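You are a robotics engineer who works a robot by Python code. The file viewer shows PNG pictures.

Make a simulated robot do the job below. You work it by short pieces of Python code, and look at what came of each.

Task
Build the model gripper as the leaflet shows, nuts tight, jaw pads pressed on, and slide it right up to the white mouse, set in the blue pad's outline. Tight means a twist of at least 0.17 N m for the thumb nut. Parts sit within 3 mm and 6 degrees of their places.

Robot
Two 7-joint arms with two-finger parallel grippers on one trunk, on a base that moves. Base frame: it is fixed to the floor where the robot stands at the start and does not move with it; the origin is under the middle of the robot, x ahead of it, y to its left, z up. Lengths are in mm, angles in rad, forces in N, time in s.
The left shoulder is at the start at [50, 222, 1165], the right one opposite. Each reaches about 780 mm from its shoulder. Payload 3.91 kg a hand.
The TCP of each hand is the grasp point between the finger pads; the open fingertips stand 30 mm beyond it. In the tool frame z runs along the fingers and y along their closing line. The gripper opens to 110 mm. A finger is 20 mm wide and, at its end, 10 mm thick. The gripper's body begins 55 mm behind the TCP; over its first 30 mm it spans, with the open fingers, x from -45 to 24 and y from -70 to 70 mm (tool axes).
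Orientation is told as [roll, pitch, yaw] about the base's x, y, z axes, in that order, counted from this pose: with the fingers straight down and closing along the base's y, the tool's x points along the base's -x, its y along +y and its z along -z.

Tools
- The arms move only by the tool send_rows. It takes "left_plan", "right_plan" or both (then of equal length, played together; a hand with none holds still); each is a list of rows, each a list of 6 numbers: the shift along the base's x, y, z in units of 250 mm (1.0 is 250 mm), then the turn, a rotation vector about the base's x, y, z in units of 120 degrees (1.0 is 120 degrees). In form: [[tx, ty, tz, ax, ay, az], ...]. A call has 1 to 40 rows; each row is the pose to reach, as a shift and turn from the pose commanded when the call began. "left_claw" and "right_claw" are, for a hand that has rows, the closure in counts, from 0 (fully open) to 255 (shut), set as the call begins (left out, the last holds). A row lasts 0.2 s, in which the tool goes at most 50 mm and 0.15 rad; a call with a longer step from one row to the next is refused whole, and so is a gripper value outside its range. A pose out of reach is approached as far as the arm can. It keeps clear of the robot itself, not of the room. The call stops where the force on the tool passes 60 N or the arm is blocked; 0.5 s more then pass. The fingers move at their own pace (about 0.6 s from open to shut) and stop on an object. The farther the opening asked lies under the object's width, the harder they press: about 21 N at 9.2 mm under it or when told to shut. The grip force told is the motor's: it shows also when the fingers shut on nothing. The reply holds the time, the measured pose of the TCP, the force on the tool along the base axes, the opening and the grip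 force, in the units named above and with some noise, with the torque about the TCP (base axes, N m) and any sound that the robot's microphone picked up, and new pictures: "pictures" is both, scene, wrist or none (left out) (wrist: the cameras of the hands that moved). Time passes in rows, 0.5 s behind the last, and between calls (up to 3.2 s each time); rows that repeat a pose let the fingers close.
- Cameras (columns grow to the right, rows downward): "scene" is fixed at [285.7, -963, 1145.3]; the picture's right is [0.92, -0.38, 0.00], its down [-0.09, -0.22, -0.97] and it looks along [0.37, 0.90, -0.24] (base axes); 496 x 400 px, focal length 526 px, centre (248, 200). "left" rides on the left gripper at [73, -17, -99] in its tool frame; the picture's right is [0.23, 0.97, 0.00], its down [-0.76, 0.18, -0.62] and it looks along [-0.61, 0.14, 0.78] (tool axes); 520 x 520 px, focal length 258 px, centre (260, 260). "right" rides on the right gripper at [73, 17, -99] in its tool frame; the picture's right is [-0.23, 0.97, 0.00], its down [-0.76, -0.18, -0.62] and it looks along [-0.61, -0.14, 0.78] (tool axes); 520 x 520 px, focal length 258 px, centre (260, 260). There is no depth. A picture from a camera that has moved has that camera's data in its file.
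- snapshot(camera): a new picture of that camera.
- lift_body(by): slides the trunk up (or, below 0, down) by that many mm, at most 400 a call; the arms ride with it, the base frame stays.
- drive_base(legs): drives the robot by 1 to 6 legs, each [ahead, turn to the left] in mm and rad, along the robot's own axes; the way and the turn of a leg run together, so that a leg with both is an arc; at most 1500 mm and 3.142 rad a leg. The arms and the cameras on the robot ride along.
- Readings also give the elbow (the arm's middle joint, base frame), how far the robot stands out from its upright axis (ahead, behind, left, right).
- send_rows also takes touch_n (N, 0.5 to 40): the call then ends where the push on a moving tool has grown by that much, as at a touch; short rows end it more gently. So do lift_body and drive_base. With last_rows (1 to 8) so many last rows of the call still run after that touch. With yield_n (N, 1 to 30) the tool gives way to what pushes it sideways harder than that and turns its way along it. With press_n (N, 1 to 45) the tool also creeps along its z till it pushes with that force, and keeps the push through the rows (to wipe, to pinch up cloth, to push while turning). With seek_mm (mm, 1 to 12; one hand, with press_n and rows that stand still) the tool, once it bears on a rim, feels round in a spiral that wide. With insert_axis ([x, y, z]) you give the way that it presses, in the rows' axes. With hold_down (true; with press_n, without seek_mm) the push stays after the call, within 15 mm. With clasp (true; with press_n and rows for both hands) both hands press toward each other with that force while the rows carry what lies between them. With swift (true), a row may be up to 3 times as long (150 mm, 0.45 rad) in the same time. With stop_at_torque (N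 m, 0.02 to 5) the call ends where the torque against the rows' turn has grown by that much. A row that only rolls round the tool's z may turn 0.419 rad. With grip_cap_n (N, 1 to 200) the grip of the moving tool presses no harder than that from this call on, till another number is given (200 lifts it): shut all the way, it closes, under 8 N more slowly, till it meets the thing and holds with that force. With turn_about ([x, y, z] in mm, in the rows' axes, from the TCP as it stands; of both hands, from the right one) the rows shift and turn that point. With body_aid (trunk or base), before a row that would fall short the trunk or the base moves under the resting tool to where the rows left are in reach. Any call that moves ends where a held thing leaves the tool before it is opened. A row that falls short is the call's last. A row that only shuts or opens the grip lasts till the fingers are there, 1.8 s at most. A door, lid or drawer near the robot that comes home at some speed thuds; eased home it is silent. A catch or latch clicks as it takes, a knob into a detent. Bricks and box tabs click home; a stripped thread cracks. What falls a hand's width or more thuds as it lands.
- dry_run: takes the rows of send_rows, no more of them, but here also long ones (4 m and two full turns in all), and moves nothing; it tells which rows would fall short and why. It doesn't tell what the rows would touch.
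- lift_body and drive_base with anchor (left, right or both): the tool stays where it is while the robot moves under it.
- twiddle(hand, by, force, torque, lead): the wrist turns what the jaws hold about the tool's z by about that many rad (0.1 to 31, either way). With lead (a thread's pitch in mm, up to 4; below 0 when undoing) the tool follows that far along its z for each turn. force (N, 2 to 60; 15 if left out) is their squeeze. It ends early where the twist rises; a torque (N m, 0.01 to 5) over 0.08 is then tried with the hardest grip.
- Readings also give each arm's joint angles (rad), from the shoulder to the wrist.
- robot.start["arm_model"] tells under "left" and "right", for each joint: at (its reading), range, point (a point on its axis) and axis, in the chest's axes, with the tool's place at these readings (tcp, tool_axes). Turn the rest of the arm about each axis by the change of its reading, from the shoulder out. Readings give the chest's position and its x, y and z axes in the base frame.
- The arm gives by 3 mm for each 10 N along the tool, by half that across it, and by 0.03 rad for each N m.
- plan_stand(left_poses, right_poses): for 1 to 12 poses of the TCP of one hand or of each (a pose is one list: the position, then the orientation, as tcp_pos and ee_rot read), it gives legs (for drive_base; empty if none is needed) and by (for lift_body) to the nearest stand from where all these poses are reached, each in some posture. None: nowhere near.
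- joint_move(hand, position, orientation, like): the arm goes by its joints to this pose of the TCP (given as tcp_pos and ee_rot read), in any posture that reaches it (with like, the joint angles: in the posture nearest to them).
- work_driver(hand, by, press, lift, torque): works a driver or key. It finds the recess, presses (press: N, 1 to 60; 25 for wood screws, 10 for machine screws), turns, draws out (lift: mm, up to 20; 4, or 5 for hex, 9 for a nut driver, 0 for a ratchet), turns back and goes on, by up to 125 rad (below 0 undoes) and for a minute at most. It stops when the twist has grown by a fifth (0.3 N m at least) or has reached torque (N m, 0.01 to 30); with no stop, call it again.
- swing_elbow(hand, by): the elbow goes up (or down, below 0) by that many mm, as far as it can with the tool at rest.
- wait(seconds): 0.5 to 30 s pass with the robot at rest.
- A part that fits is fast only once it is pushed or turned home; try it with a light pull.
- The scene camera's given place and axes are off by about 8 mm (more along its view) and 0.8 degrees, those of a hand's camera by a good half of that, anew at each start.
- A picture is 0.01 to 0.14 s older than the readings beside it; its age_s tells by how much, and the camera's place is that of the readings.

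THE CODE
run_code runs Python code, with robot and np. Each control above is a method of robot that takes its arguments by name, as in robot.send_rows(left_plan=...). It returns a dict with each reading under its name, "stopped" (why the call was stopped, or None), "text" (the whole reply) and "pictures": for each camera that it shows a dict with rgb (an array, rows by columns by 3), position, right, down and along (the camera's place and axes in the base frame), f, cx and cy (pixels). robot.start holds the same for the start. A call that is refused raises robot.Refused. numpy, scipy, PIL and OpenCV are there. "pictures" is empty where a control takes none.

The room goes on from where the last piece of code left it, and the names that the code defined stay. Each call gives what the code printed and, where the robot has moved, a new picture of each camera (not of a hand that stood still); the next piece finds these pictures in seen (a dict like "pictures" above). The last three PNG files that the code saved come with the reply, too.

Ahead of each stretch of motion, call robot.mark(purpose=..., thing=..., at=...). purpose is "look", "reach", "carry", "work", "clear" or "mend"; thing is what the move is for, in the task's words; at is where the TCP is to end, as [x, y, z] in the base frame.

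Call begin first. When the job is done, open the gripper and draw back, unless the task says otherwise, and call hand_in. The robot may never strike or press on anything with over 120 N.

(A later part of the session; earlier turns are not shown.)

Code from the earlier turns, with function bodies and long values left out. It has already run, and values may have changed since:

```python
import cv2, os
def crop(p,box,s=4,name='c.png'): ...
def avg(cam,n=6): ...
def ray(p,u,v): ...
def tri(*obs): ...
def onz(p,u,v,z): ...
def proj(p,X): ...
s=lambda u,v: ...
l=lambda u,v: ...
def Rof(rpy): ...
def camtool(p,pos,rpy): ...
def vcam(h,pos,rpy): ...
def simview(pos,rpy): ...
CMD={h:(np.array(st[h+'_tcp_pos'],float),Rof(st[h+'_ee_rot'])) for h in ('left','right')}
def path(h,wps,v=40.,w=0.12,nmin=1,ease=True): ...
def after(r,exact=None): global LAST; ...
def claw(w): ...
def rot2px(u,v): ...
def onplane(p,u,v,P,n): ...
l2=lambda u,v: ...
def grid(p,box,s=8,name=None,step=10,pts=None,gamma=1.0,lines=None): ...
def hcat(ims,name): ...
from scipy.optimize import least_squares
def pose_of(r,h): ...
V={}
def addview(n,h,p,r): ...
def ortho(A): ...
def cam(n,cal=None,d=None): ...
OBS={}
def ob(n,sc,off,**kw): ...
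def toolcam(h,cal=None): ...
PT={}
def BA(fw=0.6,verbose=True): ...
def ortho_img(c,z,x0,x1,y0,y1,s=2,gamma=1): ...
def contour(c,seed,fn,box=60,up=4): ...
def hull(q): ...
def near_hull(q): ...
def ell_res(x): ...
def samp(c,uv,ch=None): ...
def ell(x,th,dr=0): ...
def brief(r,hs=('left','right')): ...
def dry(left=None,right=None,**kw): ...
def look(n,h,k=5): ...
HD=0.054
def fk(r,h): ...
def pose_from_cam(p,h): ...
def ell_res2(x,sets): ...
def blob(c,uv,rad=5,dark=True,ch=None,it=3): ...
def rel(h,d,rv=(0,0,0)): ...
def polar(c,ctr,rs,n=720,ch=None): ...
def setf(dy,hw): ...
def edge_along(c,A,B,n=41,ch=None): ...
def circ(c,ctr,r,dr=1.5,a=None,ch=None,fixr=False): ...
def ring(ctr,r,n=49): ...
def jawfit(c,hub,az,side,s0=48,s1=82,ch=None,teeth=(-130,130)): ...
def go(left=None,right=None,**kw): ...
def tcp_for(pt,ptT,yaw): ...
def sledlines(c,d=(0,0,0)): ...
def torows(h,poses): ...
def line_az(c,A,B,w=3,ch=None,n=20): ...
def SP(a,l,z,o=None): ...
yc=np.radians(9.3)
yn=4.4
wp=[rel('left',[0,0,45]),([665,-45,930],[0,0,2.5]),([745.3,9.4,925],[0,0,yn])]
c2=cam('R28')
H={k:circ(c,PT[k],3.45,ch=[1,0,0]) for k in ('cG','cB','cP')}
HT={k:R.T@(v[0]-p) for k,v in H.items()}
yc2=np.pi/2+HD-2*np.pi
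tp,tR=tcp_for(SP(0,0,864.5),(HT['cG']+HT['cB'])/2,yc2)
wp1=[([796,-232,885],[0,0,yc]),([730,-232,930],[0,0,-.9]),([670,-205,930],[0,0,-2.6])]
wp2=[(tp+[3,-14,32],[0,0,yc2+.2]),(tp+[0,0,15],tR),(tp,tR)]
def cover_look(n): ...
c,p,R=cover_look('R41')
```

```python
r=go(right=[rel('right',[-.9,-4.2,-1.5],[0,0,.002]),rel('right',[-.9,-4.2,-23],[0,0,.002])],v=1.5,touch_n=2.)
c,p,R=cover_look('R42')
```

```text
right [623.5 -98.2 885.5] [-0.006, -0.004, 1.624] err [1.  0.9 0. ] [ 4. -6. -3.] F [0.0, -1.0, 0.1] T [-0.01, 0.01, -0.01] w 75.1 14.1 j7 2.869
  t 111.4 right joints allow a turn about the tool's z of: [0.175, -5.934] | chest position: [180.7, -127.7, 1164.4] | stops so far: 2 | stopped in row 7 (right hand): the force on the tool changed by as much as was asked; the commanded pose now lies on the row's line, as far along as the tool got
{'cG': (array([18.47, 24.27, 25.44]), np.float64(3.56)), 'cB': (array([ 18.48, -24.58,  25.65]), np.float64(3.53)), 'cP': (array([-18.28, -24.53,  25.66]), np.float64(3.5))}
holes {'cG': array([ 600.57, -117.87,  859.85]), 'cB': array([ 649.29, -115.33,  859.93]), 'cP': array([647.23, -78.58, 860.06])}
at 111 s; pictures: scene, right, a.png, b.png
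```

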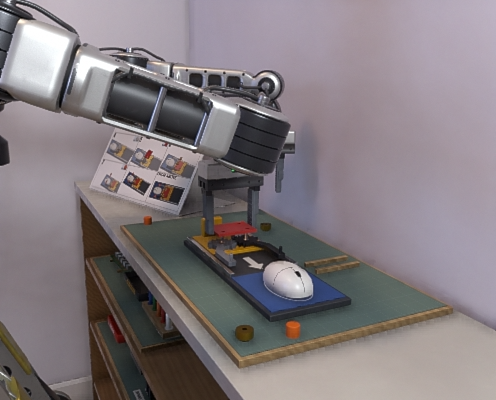

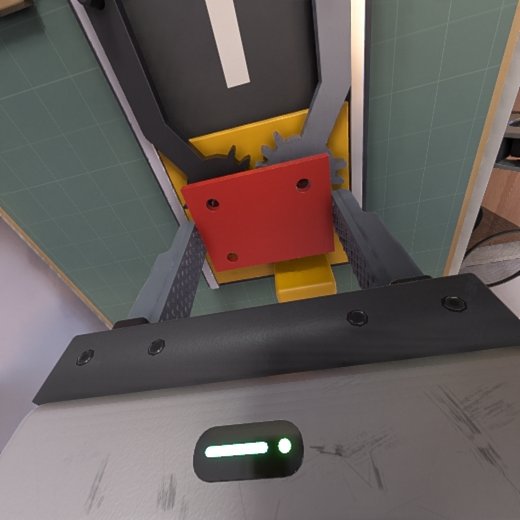

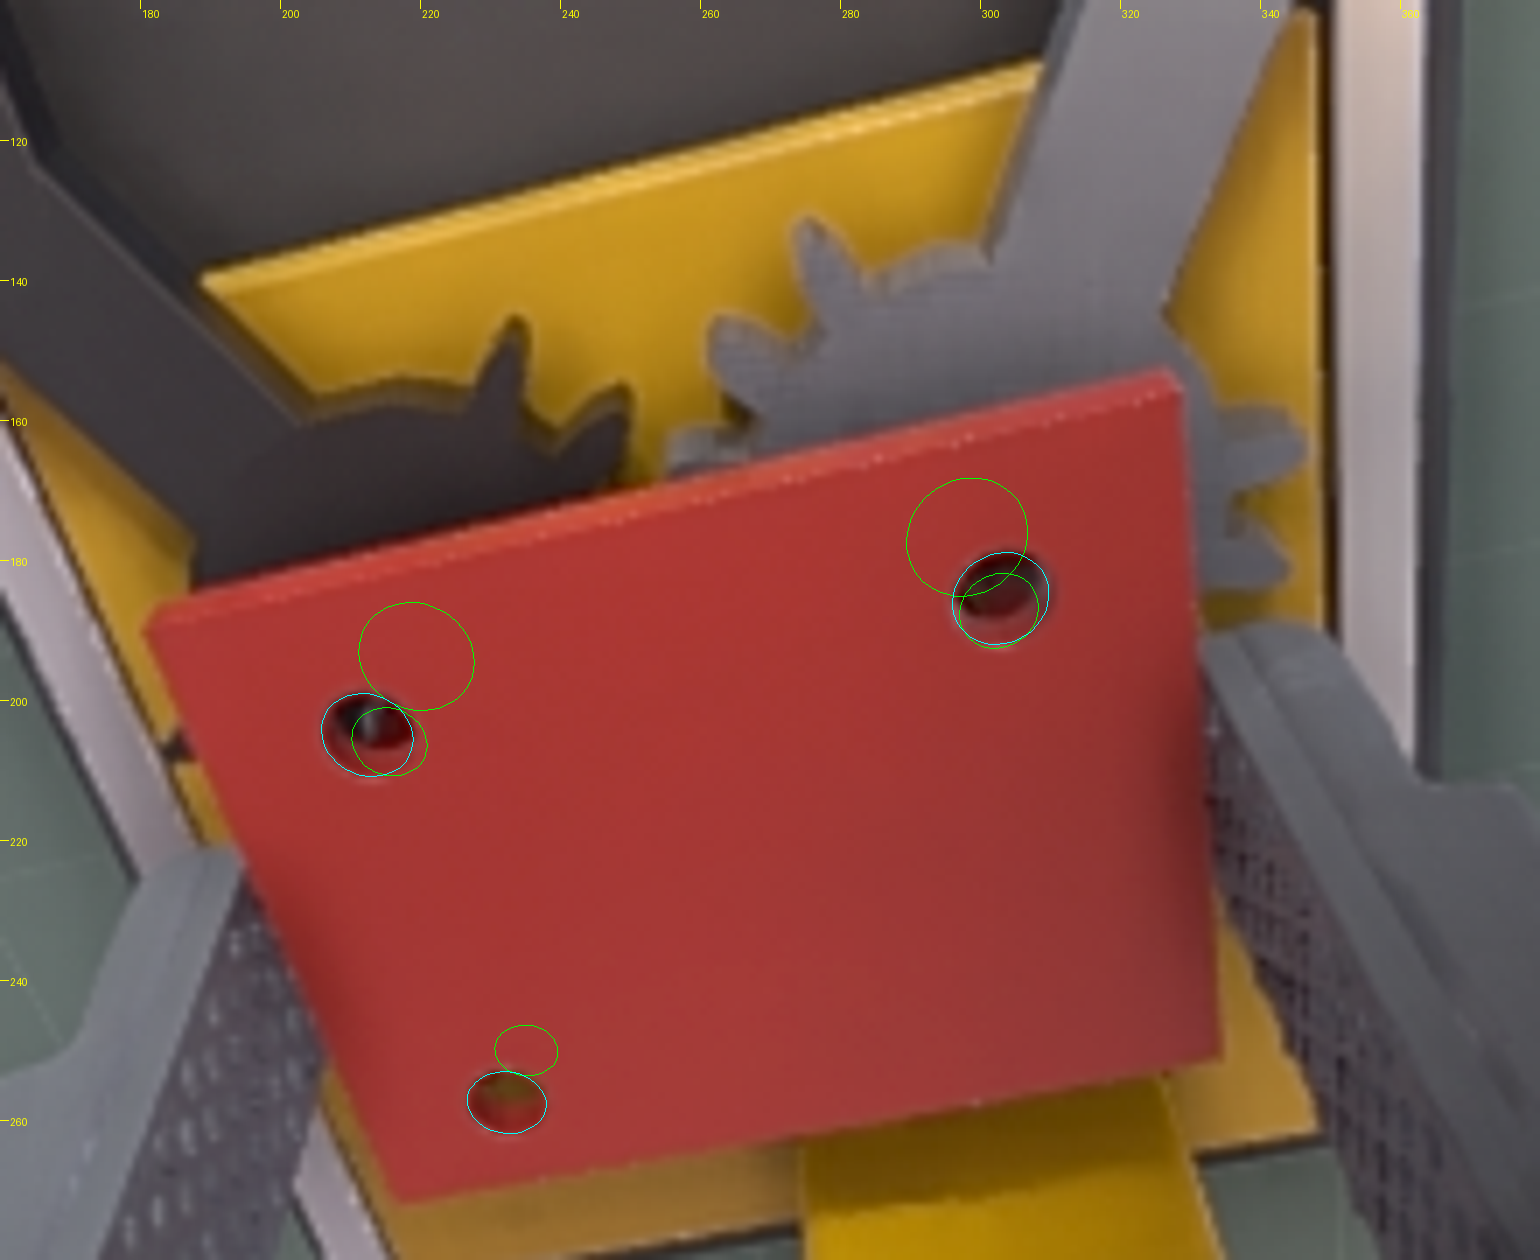

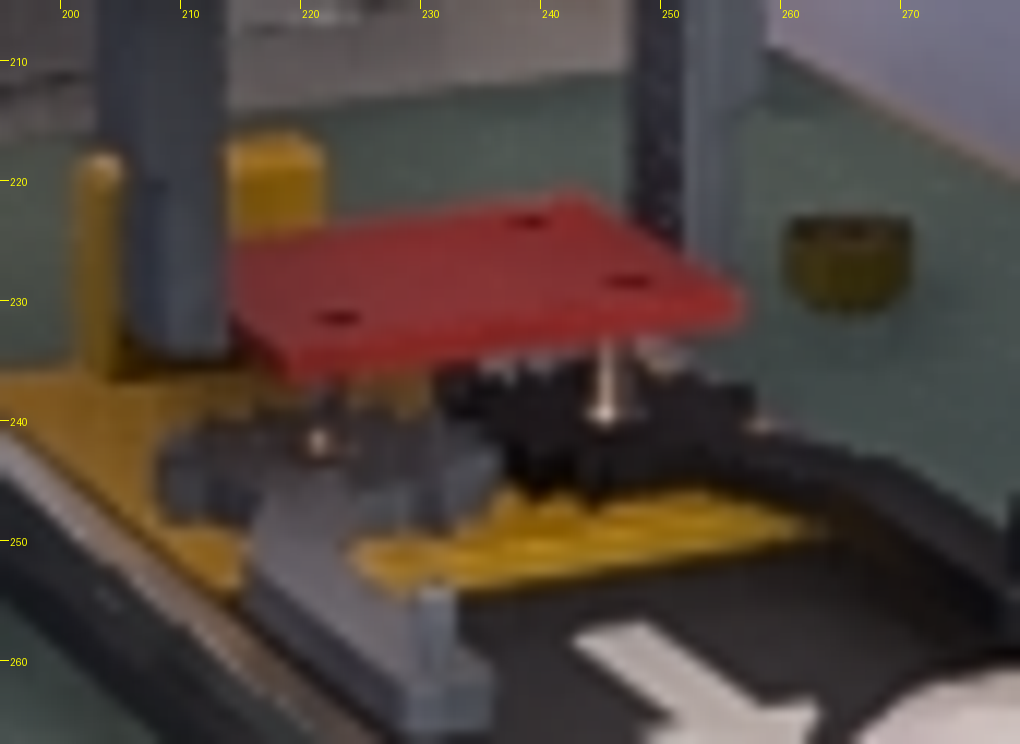

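```python
def register(cref,c,X,ch=None,sig=0.8):
    """shift t (xyz) to add to world points so that view c matches the reference view"""
    def sm(cc): d=dict(cc);d['rgb']=cv2.GaussianBlur(cc['rgb'].astype(np.float32),(0,0),sig);return d
    out=np.zeros(3)
    for sig in (3.,1.5,sig):
        a,b=sm(cref),sm(c);chs=[[1,0,0],[0,0,1]] if ch is None else ch
        I0=np.concatenate([samp(a,proj(a,X),k) for k in chs]);I0=(I0-I0.mean())/I0.std()
        def f(t):
            I=np.concatenate([samp(b,proj(b,X+t),k) for k in chs]).astype(float);return (I-I.mean())/I.std()-I0
        def J(t): return np.stack([(f(t+e*.1)-f(t-e*.1))/.2 for e in np.eye(3)],1)
        so=least_squares(f,out,jac=J,loss='soft_l1',f_scale=.2);out=so.x
    return out,np.std(so.fun)
def sledgrid(a0,a1,l0,l1,z,st=.7): return np.array([SP(a,l,z) for a in np.arange(a0,a1,st) for l in np.arange(l0,l1,st)])
BA(fw=.4,verbose=False)
for k in ('studN','studF','shN','shF','pin','cG','cB','cP','nutF'): print(k,PT[k].round(2))
X=sledgrid(14,42,-52,52,837)
for ref in ('L37','L32','R41'):
    print(ref,[ (n,register(cam(ref),cam(n),X)) for n in ('R41','R42') if n!=ref])
c=cam('R42');c1=cam('R41')
hcat([grid(c,(200,194,226,216),22,gamma=.5),grid(c,(290,174,316,196),22,gamma=.5)],'a.png')
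hcat([ortho_img(c1,839.3,590,660,-140,-100,12,gamma=.7),ortho_img(cam('L32'),839.3,590,660,-140,-100,12,gamma=.7),ortho_img(c,839.3,590,660,-140,-100,12,gamma=.7)],'b.png')
```

```text
studN [ 600.06 -114.87  855.2 ]
studF [ 648.76 -112.27  855.24]
shN [ 600.72 -114.67  839.71]
shF [ 648.78 -112.23  838.89]
pin [646.84 -75.42 848.29]
cG [ 777.54 -210.39  823.59]
cB [ 785.41 -258.47  823.66]
cP [ 821.6  -252.53  823.62]
nutF [745.28   9.28 824.88]
L37 [('R41', (array([-0.835, -0.849, -2.798]), np.float64(0.3171448714546406))), ('R42', (array([-2.137, -2.131,  1.704]), np.float64(0.3619792801416773)))]
L32 [('R41', (array([-2.55 , -1.872,  3.134]), np.float64(0.3950938577068082))), ('R42', (array([-2.767, -2.536,  3.306]), np.float64(0.40286033984080466)))]
R41 [('R42', (array([-0.245, -0.536,  0.476]), np.float64(0.08351388019997848)))]
at 111 s; pictures: a.png, b.png
```

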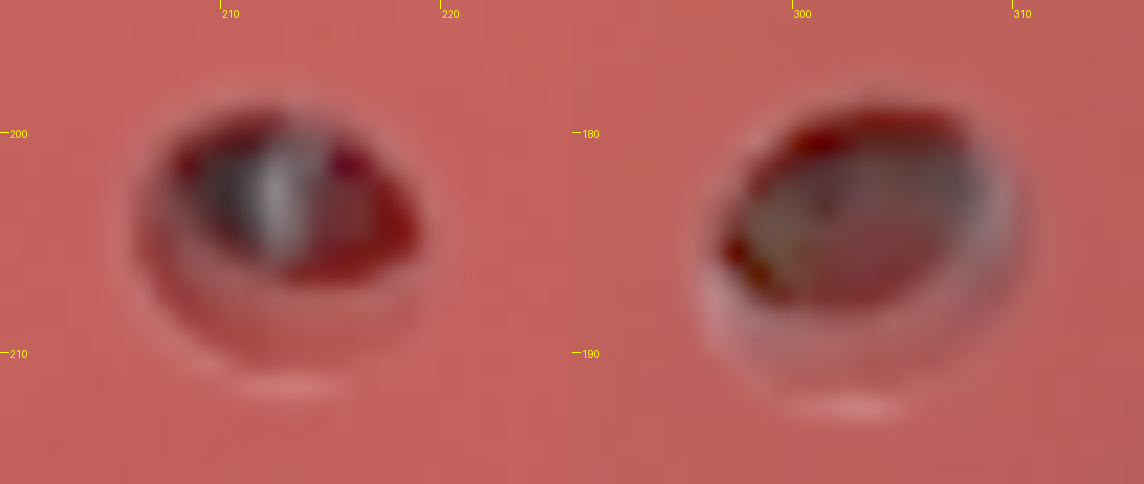

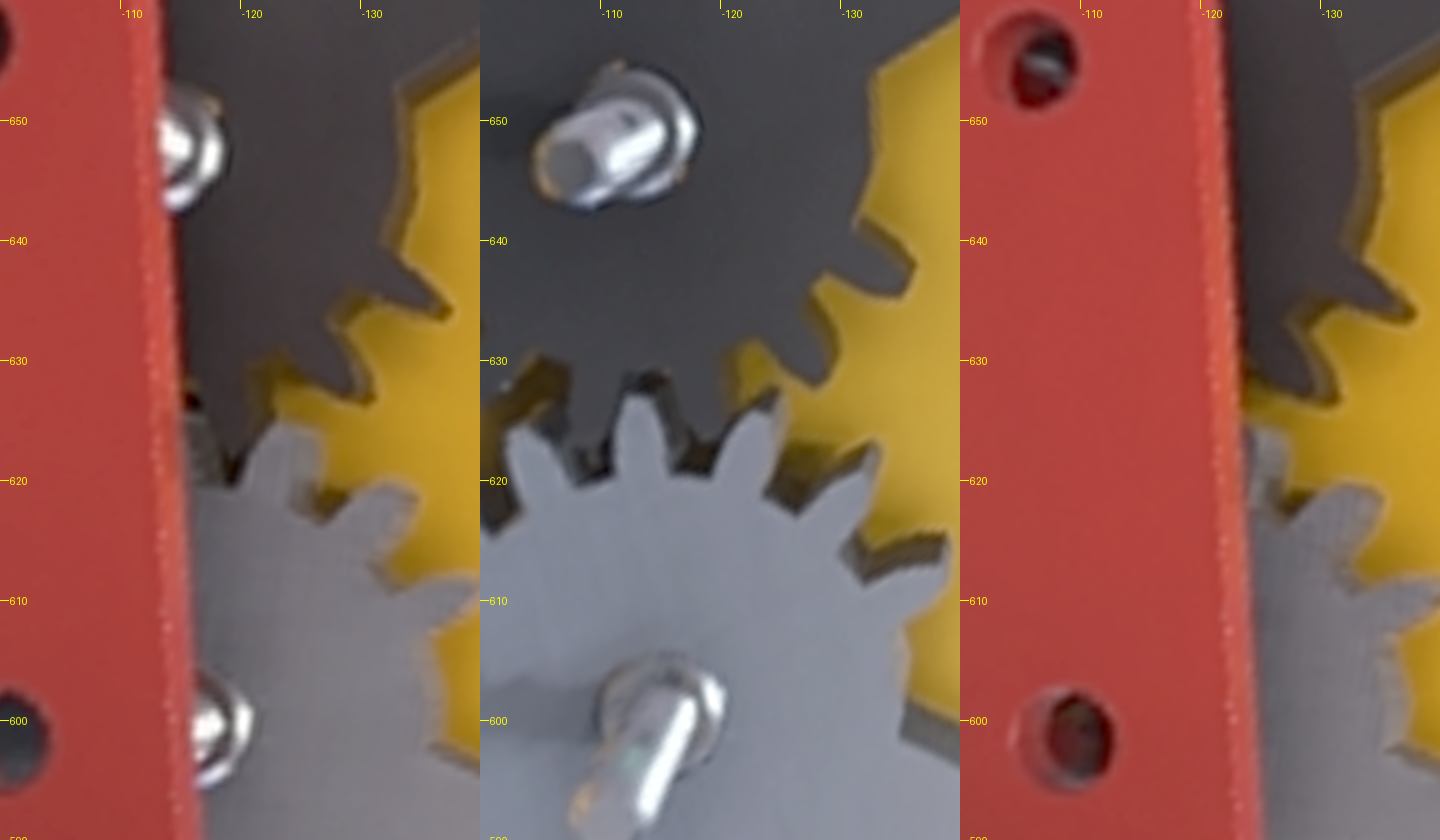

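```python
r=go(right=[rel('right',[-1.6,1.3,0])],nmin=6,ease=False,hold=4,press_n=1.5)
c,p,R=cover_look('R43');print(register(cam('R41'),c,X))
hcat([grid(c,(200,194,226,216),22,gamma=.5),grid(c,(290,174,316,196),22,gamma=.5)],'a.png')
```

```text
right [623.1 -95.4 884.1] [-0.006, -0.004, 1.624] err [0. 0. 0.] [0. 0. 0.] F [0.0, -0.3, 0.9] T [-0.03, -0.02, -0.02] w 75.1 14.0 j7 2.873
  t 113.6 left_mean force: [-0.1, -0.11, 0.08] | right_mean force: [0.37, 0.53, 0.03] | right joints allow a turn about the tool's z of: [0.175, -5.934] | chest position: [180.8, -127.6, 1164.4] | stops so far: 2
{'cG': (array([18.61, 24.46, 25.43]), np.float64(3.41)), 'cB': (array([ 18.49, -24.55,  25.65]), np.float64(3.45)), 'cP': (array([-18.13, -24.51,  25.66]), np.float64(3.46))}
holes {'cG': array([ 600.17, -115.07,  858.45]), 'cB': array([ 648.89, -112.53,  858.53]), 'cP': array([646.83, -75.78, 858.66])}
(array([0.634, 0.567, 1.276]), np.float64(0.0842428599999326))
at 114 s; pictures: scene, b.png, a.png
```

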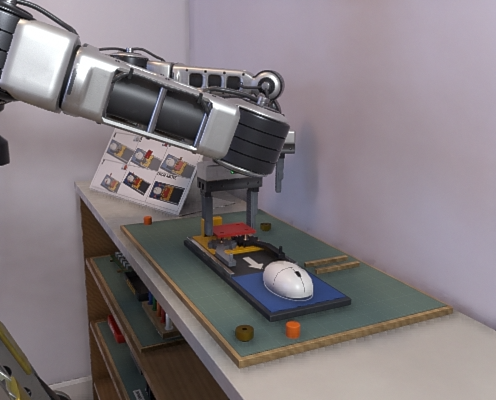

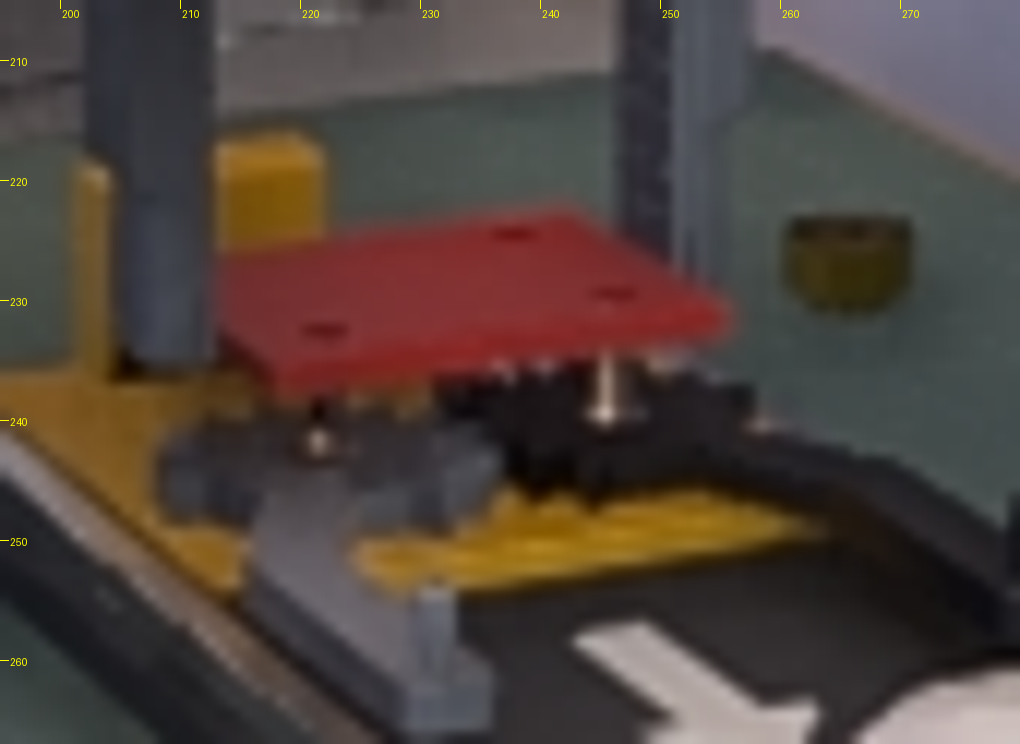

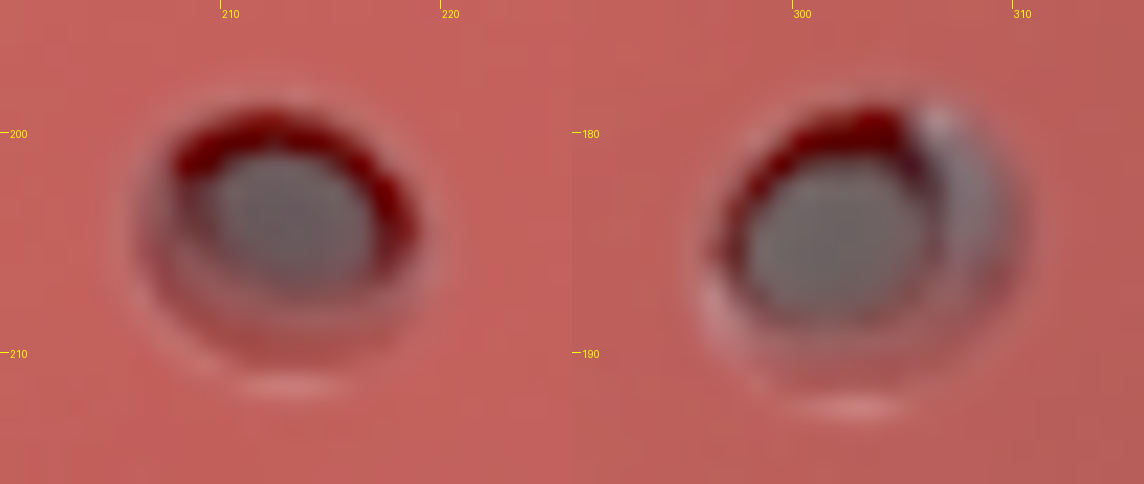

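```python
r=go(right=[rel('right',[0,0,-18])],v=2,touch_n=4.)
c,p,R=cover_look('R44')
```

```text
right [622.  -96.4 871.6] [-0.004, -0.003, 1.626] err [-1.1 -1.   0. ] [-1.  2.  2.] F [-0.1, 0.8, 0.0] T [0.01, 0.01, 0.02] w 75.1 14.0 j7 2.864
  t 116.0 right joints allow a turn about the tool's z of: [0.175, -5.934] | chest position: [180.7, -127.7, 1164.3] | stops so far: 2 | stopped in row 9 (right hand): the force on the tool changed by as much as was asked; the commanded pose now lies on the row's line, as far along as the tool got
{'cG': (array([18.53, 24.19, 25.44]), np.float64(3.59)), 'cB': (array([ 18.49, -24.66,  25.65]), np.float64(3.61)), 'cP': (array([-18.2 , -24.49,  25.66]), np.float64(3.5))}
holes {'cG': array([ 599.06, -116.15,  846.01]), 'cB': array([ 647.77, -113.51,  845.99]), 'cP': array([645.64, -76.76, 846.1 ])}
at 116 s; pictures: scene, right, a.png, b.png
```

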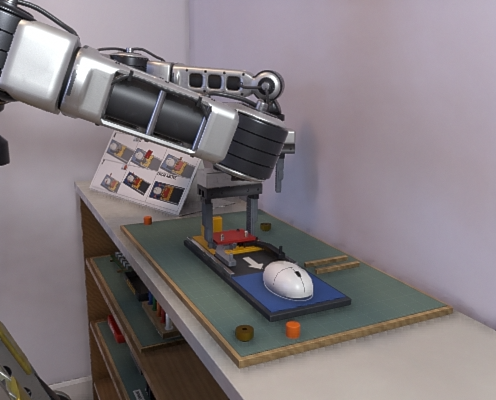

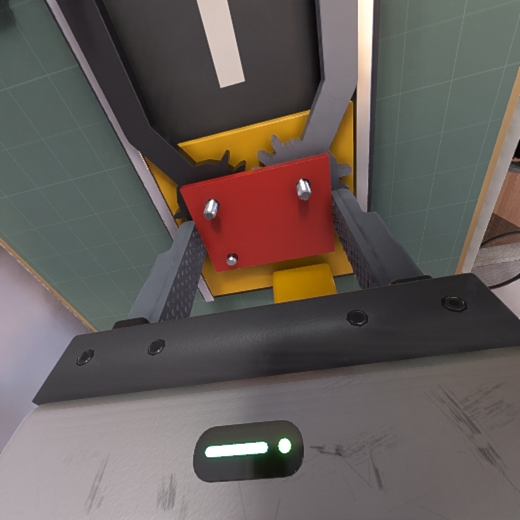

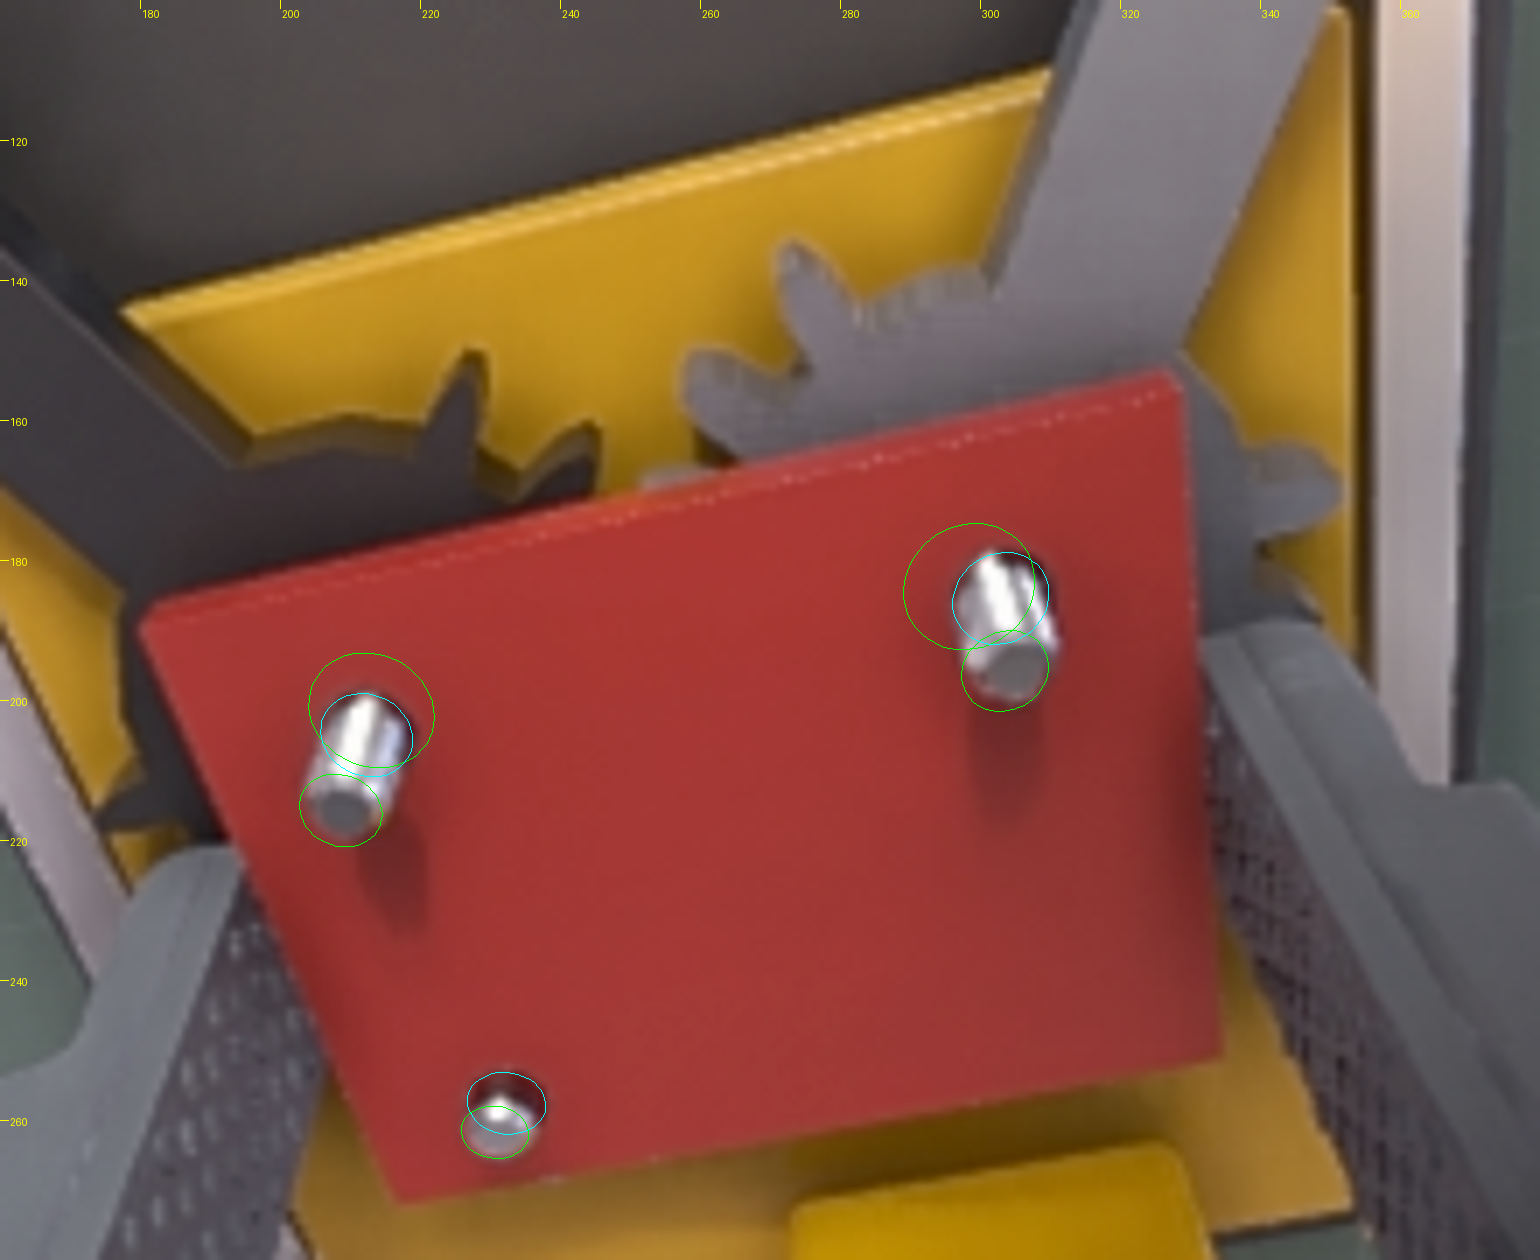

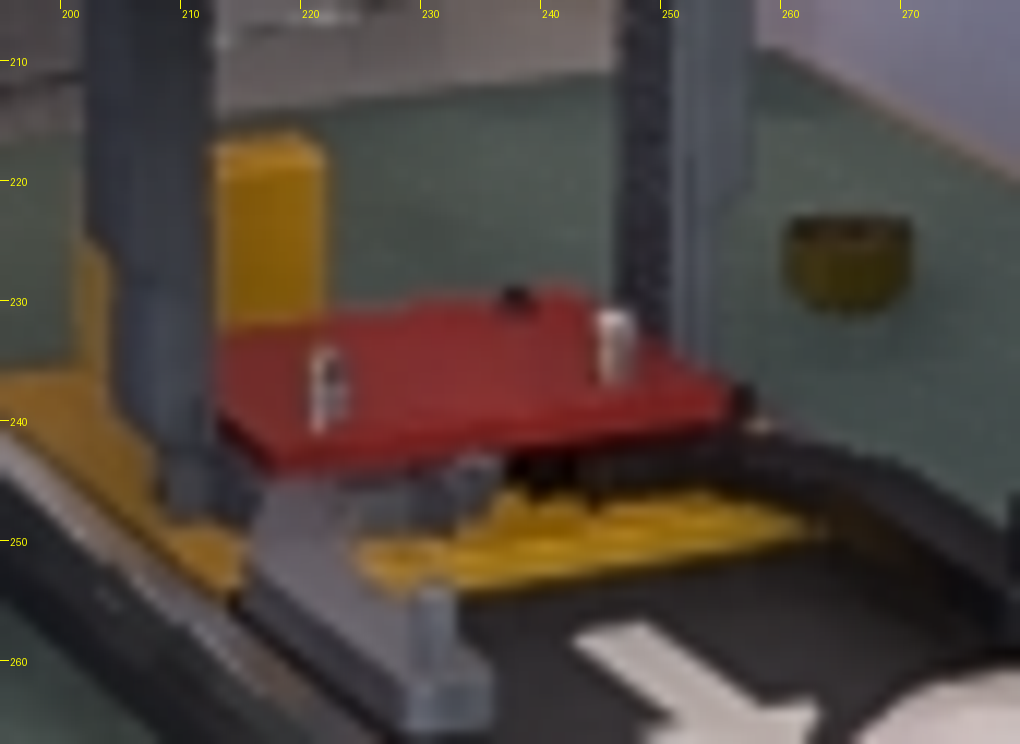

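```python
ob('R44',7,(160,100),studF=(344,810),studN=(1014,668),pin=(499,1137))
robot.mark(purpose='clear',thing='cover',at=[622,-98,915])
r=go(right=[rel('right',[0,0,.5])],rw=86)
r=go(right=[rel('right',[0,-2,44])],v=25);c1=look('R45','right')
robot.mark(purpose='reach',thing='thumb nut',at=[523,-412,880])
wp=[([590,-200,935],[0,0,-4.2]),([535,-380,920],[0,0,-3.3]),([*PT['nutR'][:2],880],[0,0,-3.1])]
if dry(right=wp,w=.145):
    r=go(right=wp,w=.145,rw=40);c=look('R46','right')
    hcat([ortho_img(c,824.9,500,545,-435,-390,12,gamma=.7),ortho_img(cam('L38'),824.9,722,767,-13,32,12,gamma=.7),ortho_img(cam('L9'),824.9,722,767,-13,32,12,gamma=.7)],'a.png')
ortho_img(c1,839,555,700,-225,-50,7,gamma=.7).save('b.png')
```

```text
right [621.7 -97.8 870.5] [-0.004, -0.003, 1.626] err [-1.4 -2.4 -1.6] [-1.  2.  2.] F [0.8, -0.2, -0.1] T [-0.03, 0.01, 0.01] w 86.3 0.0 j7 2.864
  t 116.5 right joints allow a turn about the tool's z of: [0.175, -5.934] | chest position: [180.7, -127.7, 1164.4] | stops so far: 2
right [622.8 -98.6 915.8] [-0.004, -0.005, 1.626] err [-0.3 -1.2 -0.3] [1. 2. 2.] F [-0.1, 0.4, 0.0] T [0.0, -0.01, 0.0] w 86.3 0.1 j7 2.887
  t 117.6 right joints allow a turn about the tool's z of: [0.175, -5.934] | chest position: [180.8, -127.7, 1164.4] | stops so far: 2
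12 every row is in reach
right [ 525.1 -412.4  879.4] [0.001, 0.002, -3.099] err [ 1.2 -0.4 -0.6] [-1. -2.  1.] F [0.2, 0.2, 0.3] T [-0.05, 0.0, 0.02] w 40.3 0.0 j7 0.904
  t 120.5 right joints allow a turn about the tool's z of: [2.094, -3.84] | chest position: [180.7, -127.7, 1164.4] | stops so far: 2
at 120 s; pictures: scene, right, a.png, b.png
```

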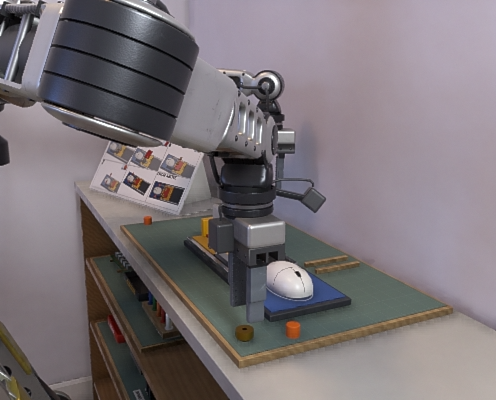

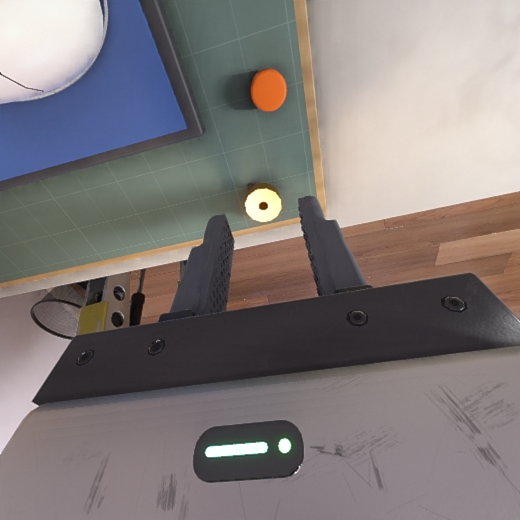

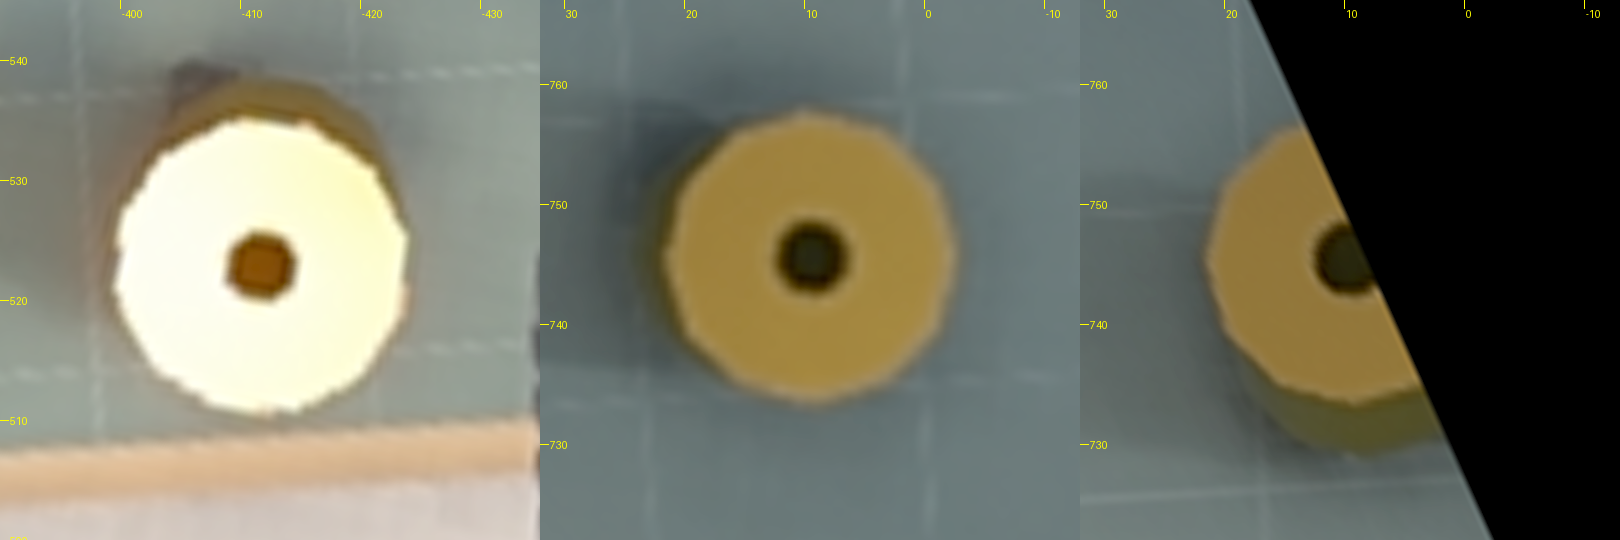

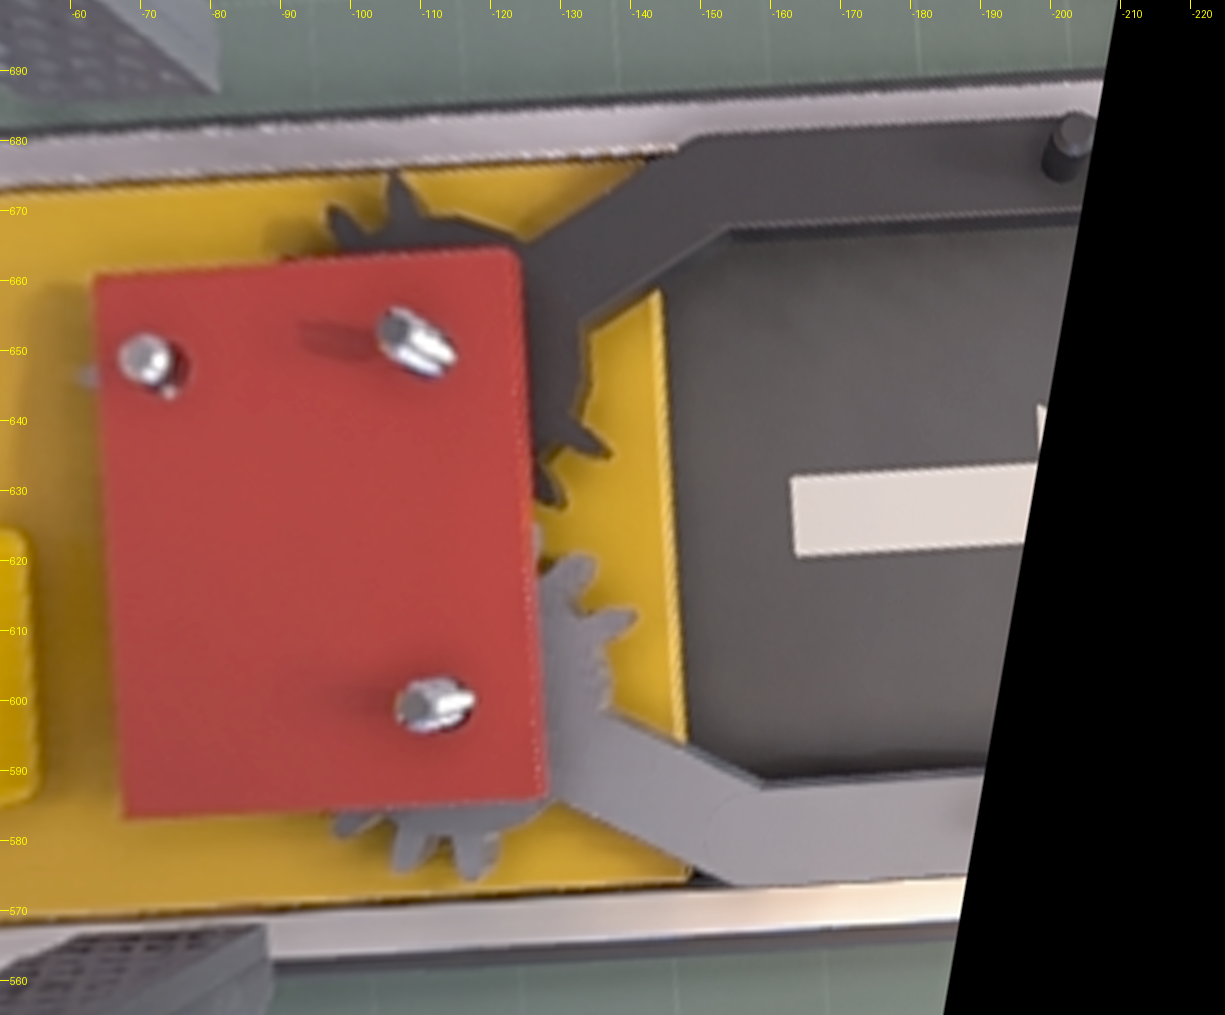

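```python
c=cam('R46');p,R=V['R46']['pose'];nc,r_,e=circ(c,[522.9,-411.8,824.9],3,dr=1.2);print(nc,r_,e);OBS[('R46','nutR')]=tuple(proj(c,nc))
pc,r_,e=circ(c,PT['padR'],9,dr=2,ch=[1,0,-1]);print('padR',pc,r_,e,PT['padR']);OBS[('R46','padR')]=tuple(proj(c,pc))
d=nc-p;err=p-CMD['right'][0];d=d+.5*err
r=go(right=[rel('right',[d[0],d[1],-18],[0,0,-.157]),rel('right',[d[0],d[1],-36.5],[0,0,-.157])],v=10)
c=look('R47','right');p,R=V['R47']['pose'];nc,r_,e=circ(c,onz(c,*blob(c,proj(c,nc),9),824.9),3,dr=1.2);print(nc,r_,e,R.T@(nc-p));OBS[('R47','nutR')]=tuple(proj(c,nc))
d=nc-p
r=go(right=[rel('right',[.7*d[0],.7*d[1],0])],rw=0,grip_cap_n=20,hold=4)
c=look('R48','right');p,R=V['R48']['pose'];nc,r_,e=circ(c,onz(c,*blob(c,proj(c,[p[0],p[1],824.9]),9),824.9),3,dr=1.2);nutT=R.T@(nc-p);print(nc,r_,e,nutT)
grid(c,(200,170,330,290),8,'a.png',lines=[proj(c,ring(nc,3)),proj(c,ring(nc,12)),proj(c,ring(nc-[0,0,14.2],12))])
```

```text
[ 522.763 -411.816  824.9  ] 2.939774978784969 0.04720596985333447
padR [ 585.372 -425.577  826.824] 8.975430305583332 0.03664198494291071 [ 585.821 -425.358  826.824]
right [ 523.9 -413.8  841.1] [0.002, 0.004, 3.027] err [ 1.7 -2.2 -2.4] [-2. -4.  1.] F [0.2, 0.7, 0.5] T [-0.02, 0.02, -0.01] w 40.3 0.0 j7 1.08
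  t 122.0 right joints allow a turn about the tool's z of: [1.92, -4.014] | chest position: [180.7, -127.7, 1164.4] | stops so far: 2
[ 526.348 -412.979  824.9  ] 3.147966378785611 0.03950228438996706 [ 2.274 -1.128 16.207]
right [ 522.8 -411.7  843. ] [0.002, 0.004, 3.027] err [-1.1 -0.6 -0.5] [-2. -4.  1.] F [0.4, 0.5, 0.4] T [-0.01, 0.0, -0.01] w 22.2 20.9 j7 1.08
  t 123.0 left_mean force: [-0.25, 0.18, 0.01] | right_mean force: [0.19, 0.2, -0.03] | right joints allow a turn about the tool's z of: [1.92, -4.014] | chest position: [180.8, -127.7, 1164.4] | stops so far: 2
[ 522.519 -411.536  824.9  ] 3.21786228383924 0.04330111891156441 [-0.37  -0.167 18.098]
at 123 s; pictures: scene, right, a.png
```

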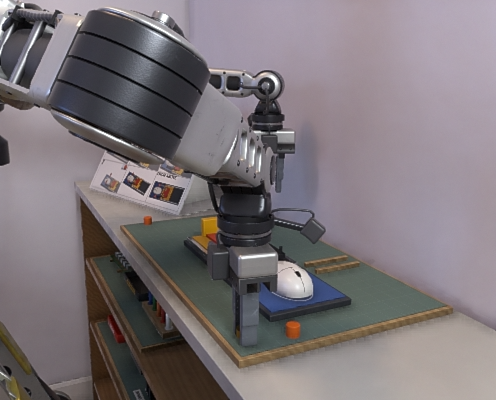

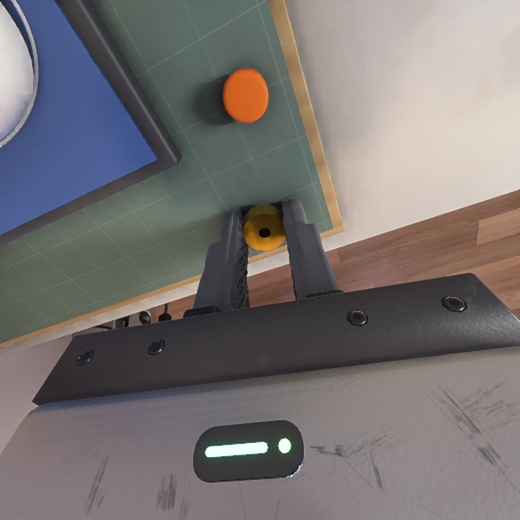

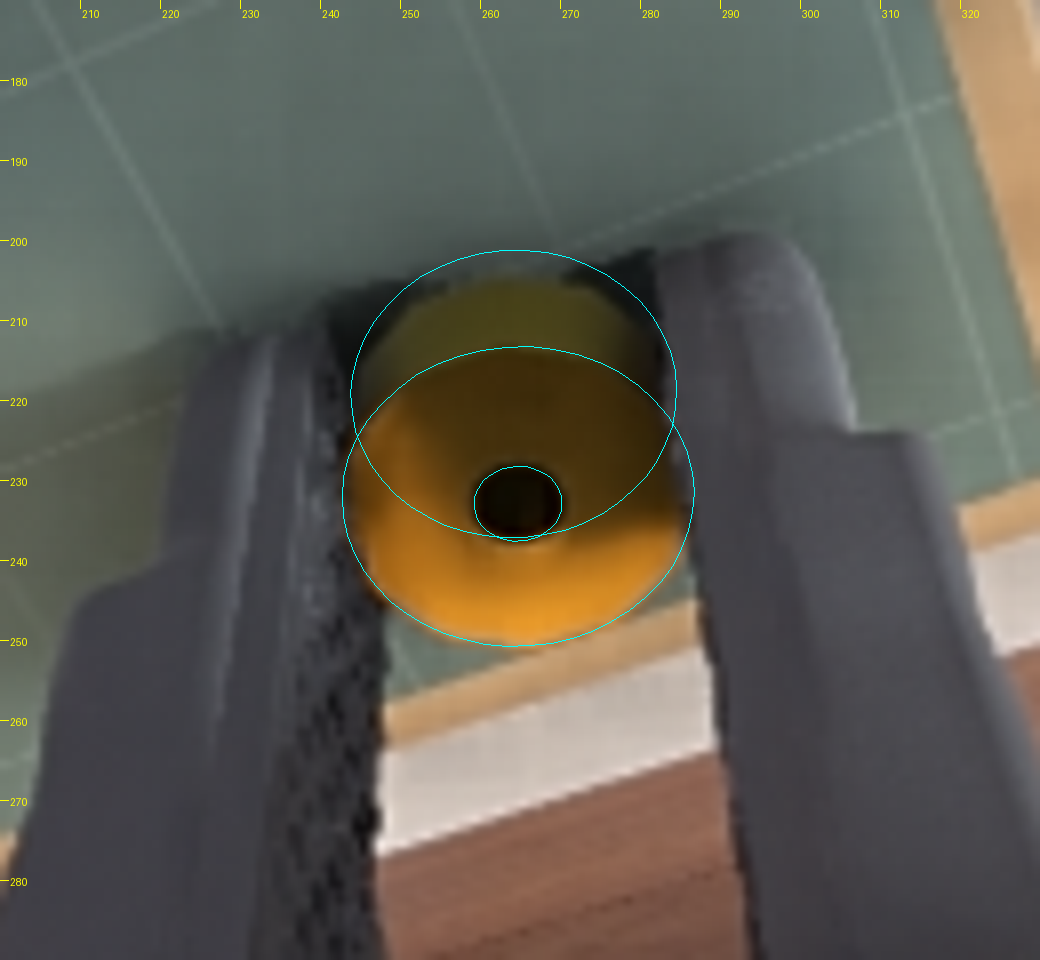

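```python
ynr=-1.2
tp,tR=tcp_for([600.1,-114.9,873],nutT,ynr)
wp=[([524,-410,885],[0,0,-3.25]),([548,-340,925],[0,0,-2.7]),(tp+[-6,-30,26],[0,0,ynr-.15]),(tp+[0,0,12],tR),(tp,tR)]
if dry(right=wp,w=.145,v=32):
    robot.mark(purpose='carry',thing='thumb nut',at=[600.,-115.,886.])
    r=go(right=wp,w=.145,v=32,hold=1)
    c=look('R49','right');p,R=V['R49']['pose'];print(p+R@nutT)
    grid(c,(200,110,420,290),7,'a.png',step=20,gamma=.8,lines=sledlines(c)+[proj(c,ring(p+R@nutT,3.2))])
    grid(avg('scene'),(195,205,280,267),12,'b.png')
```

```text
17 every row is in reach
right [ 601.9 -115.8  891.7] [0.005, 0.006, -1.194] err [ 1.8 -1.3  0.6] [ 7. -2.  6.] F [-0.4, 0.1, 0.0] T [0.01, 0.01, 0.03] w 22.2 21.1 j7 -0.499
  t 126.9 right joints allow a turn about the tool's z of: [3.665, -2.443] | chest position: [180.7, -127.6, 1164.3] | stops so far: 2
[ 601.925 -116.071  873.599]
at 127 s; pictures: scene, right, a.png, b.png
```

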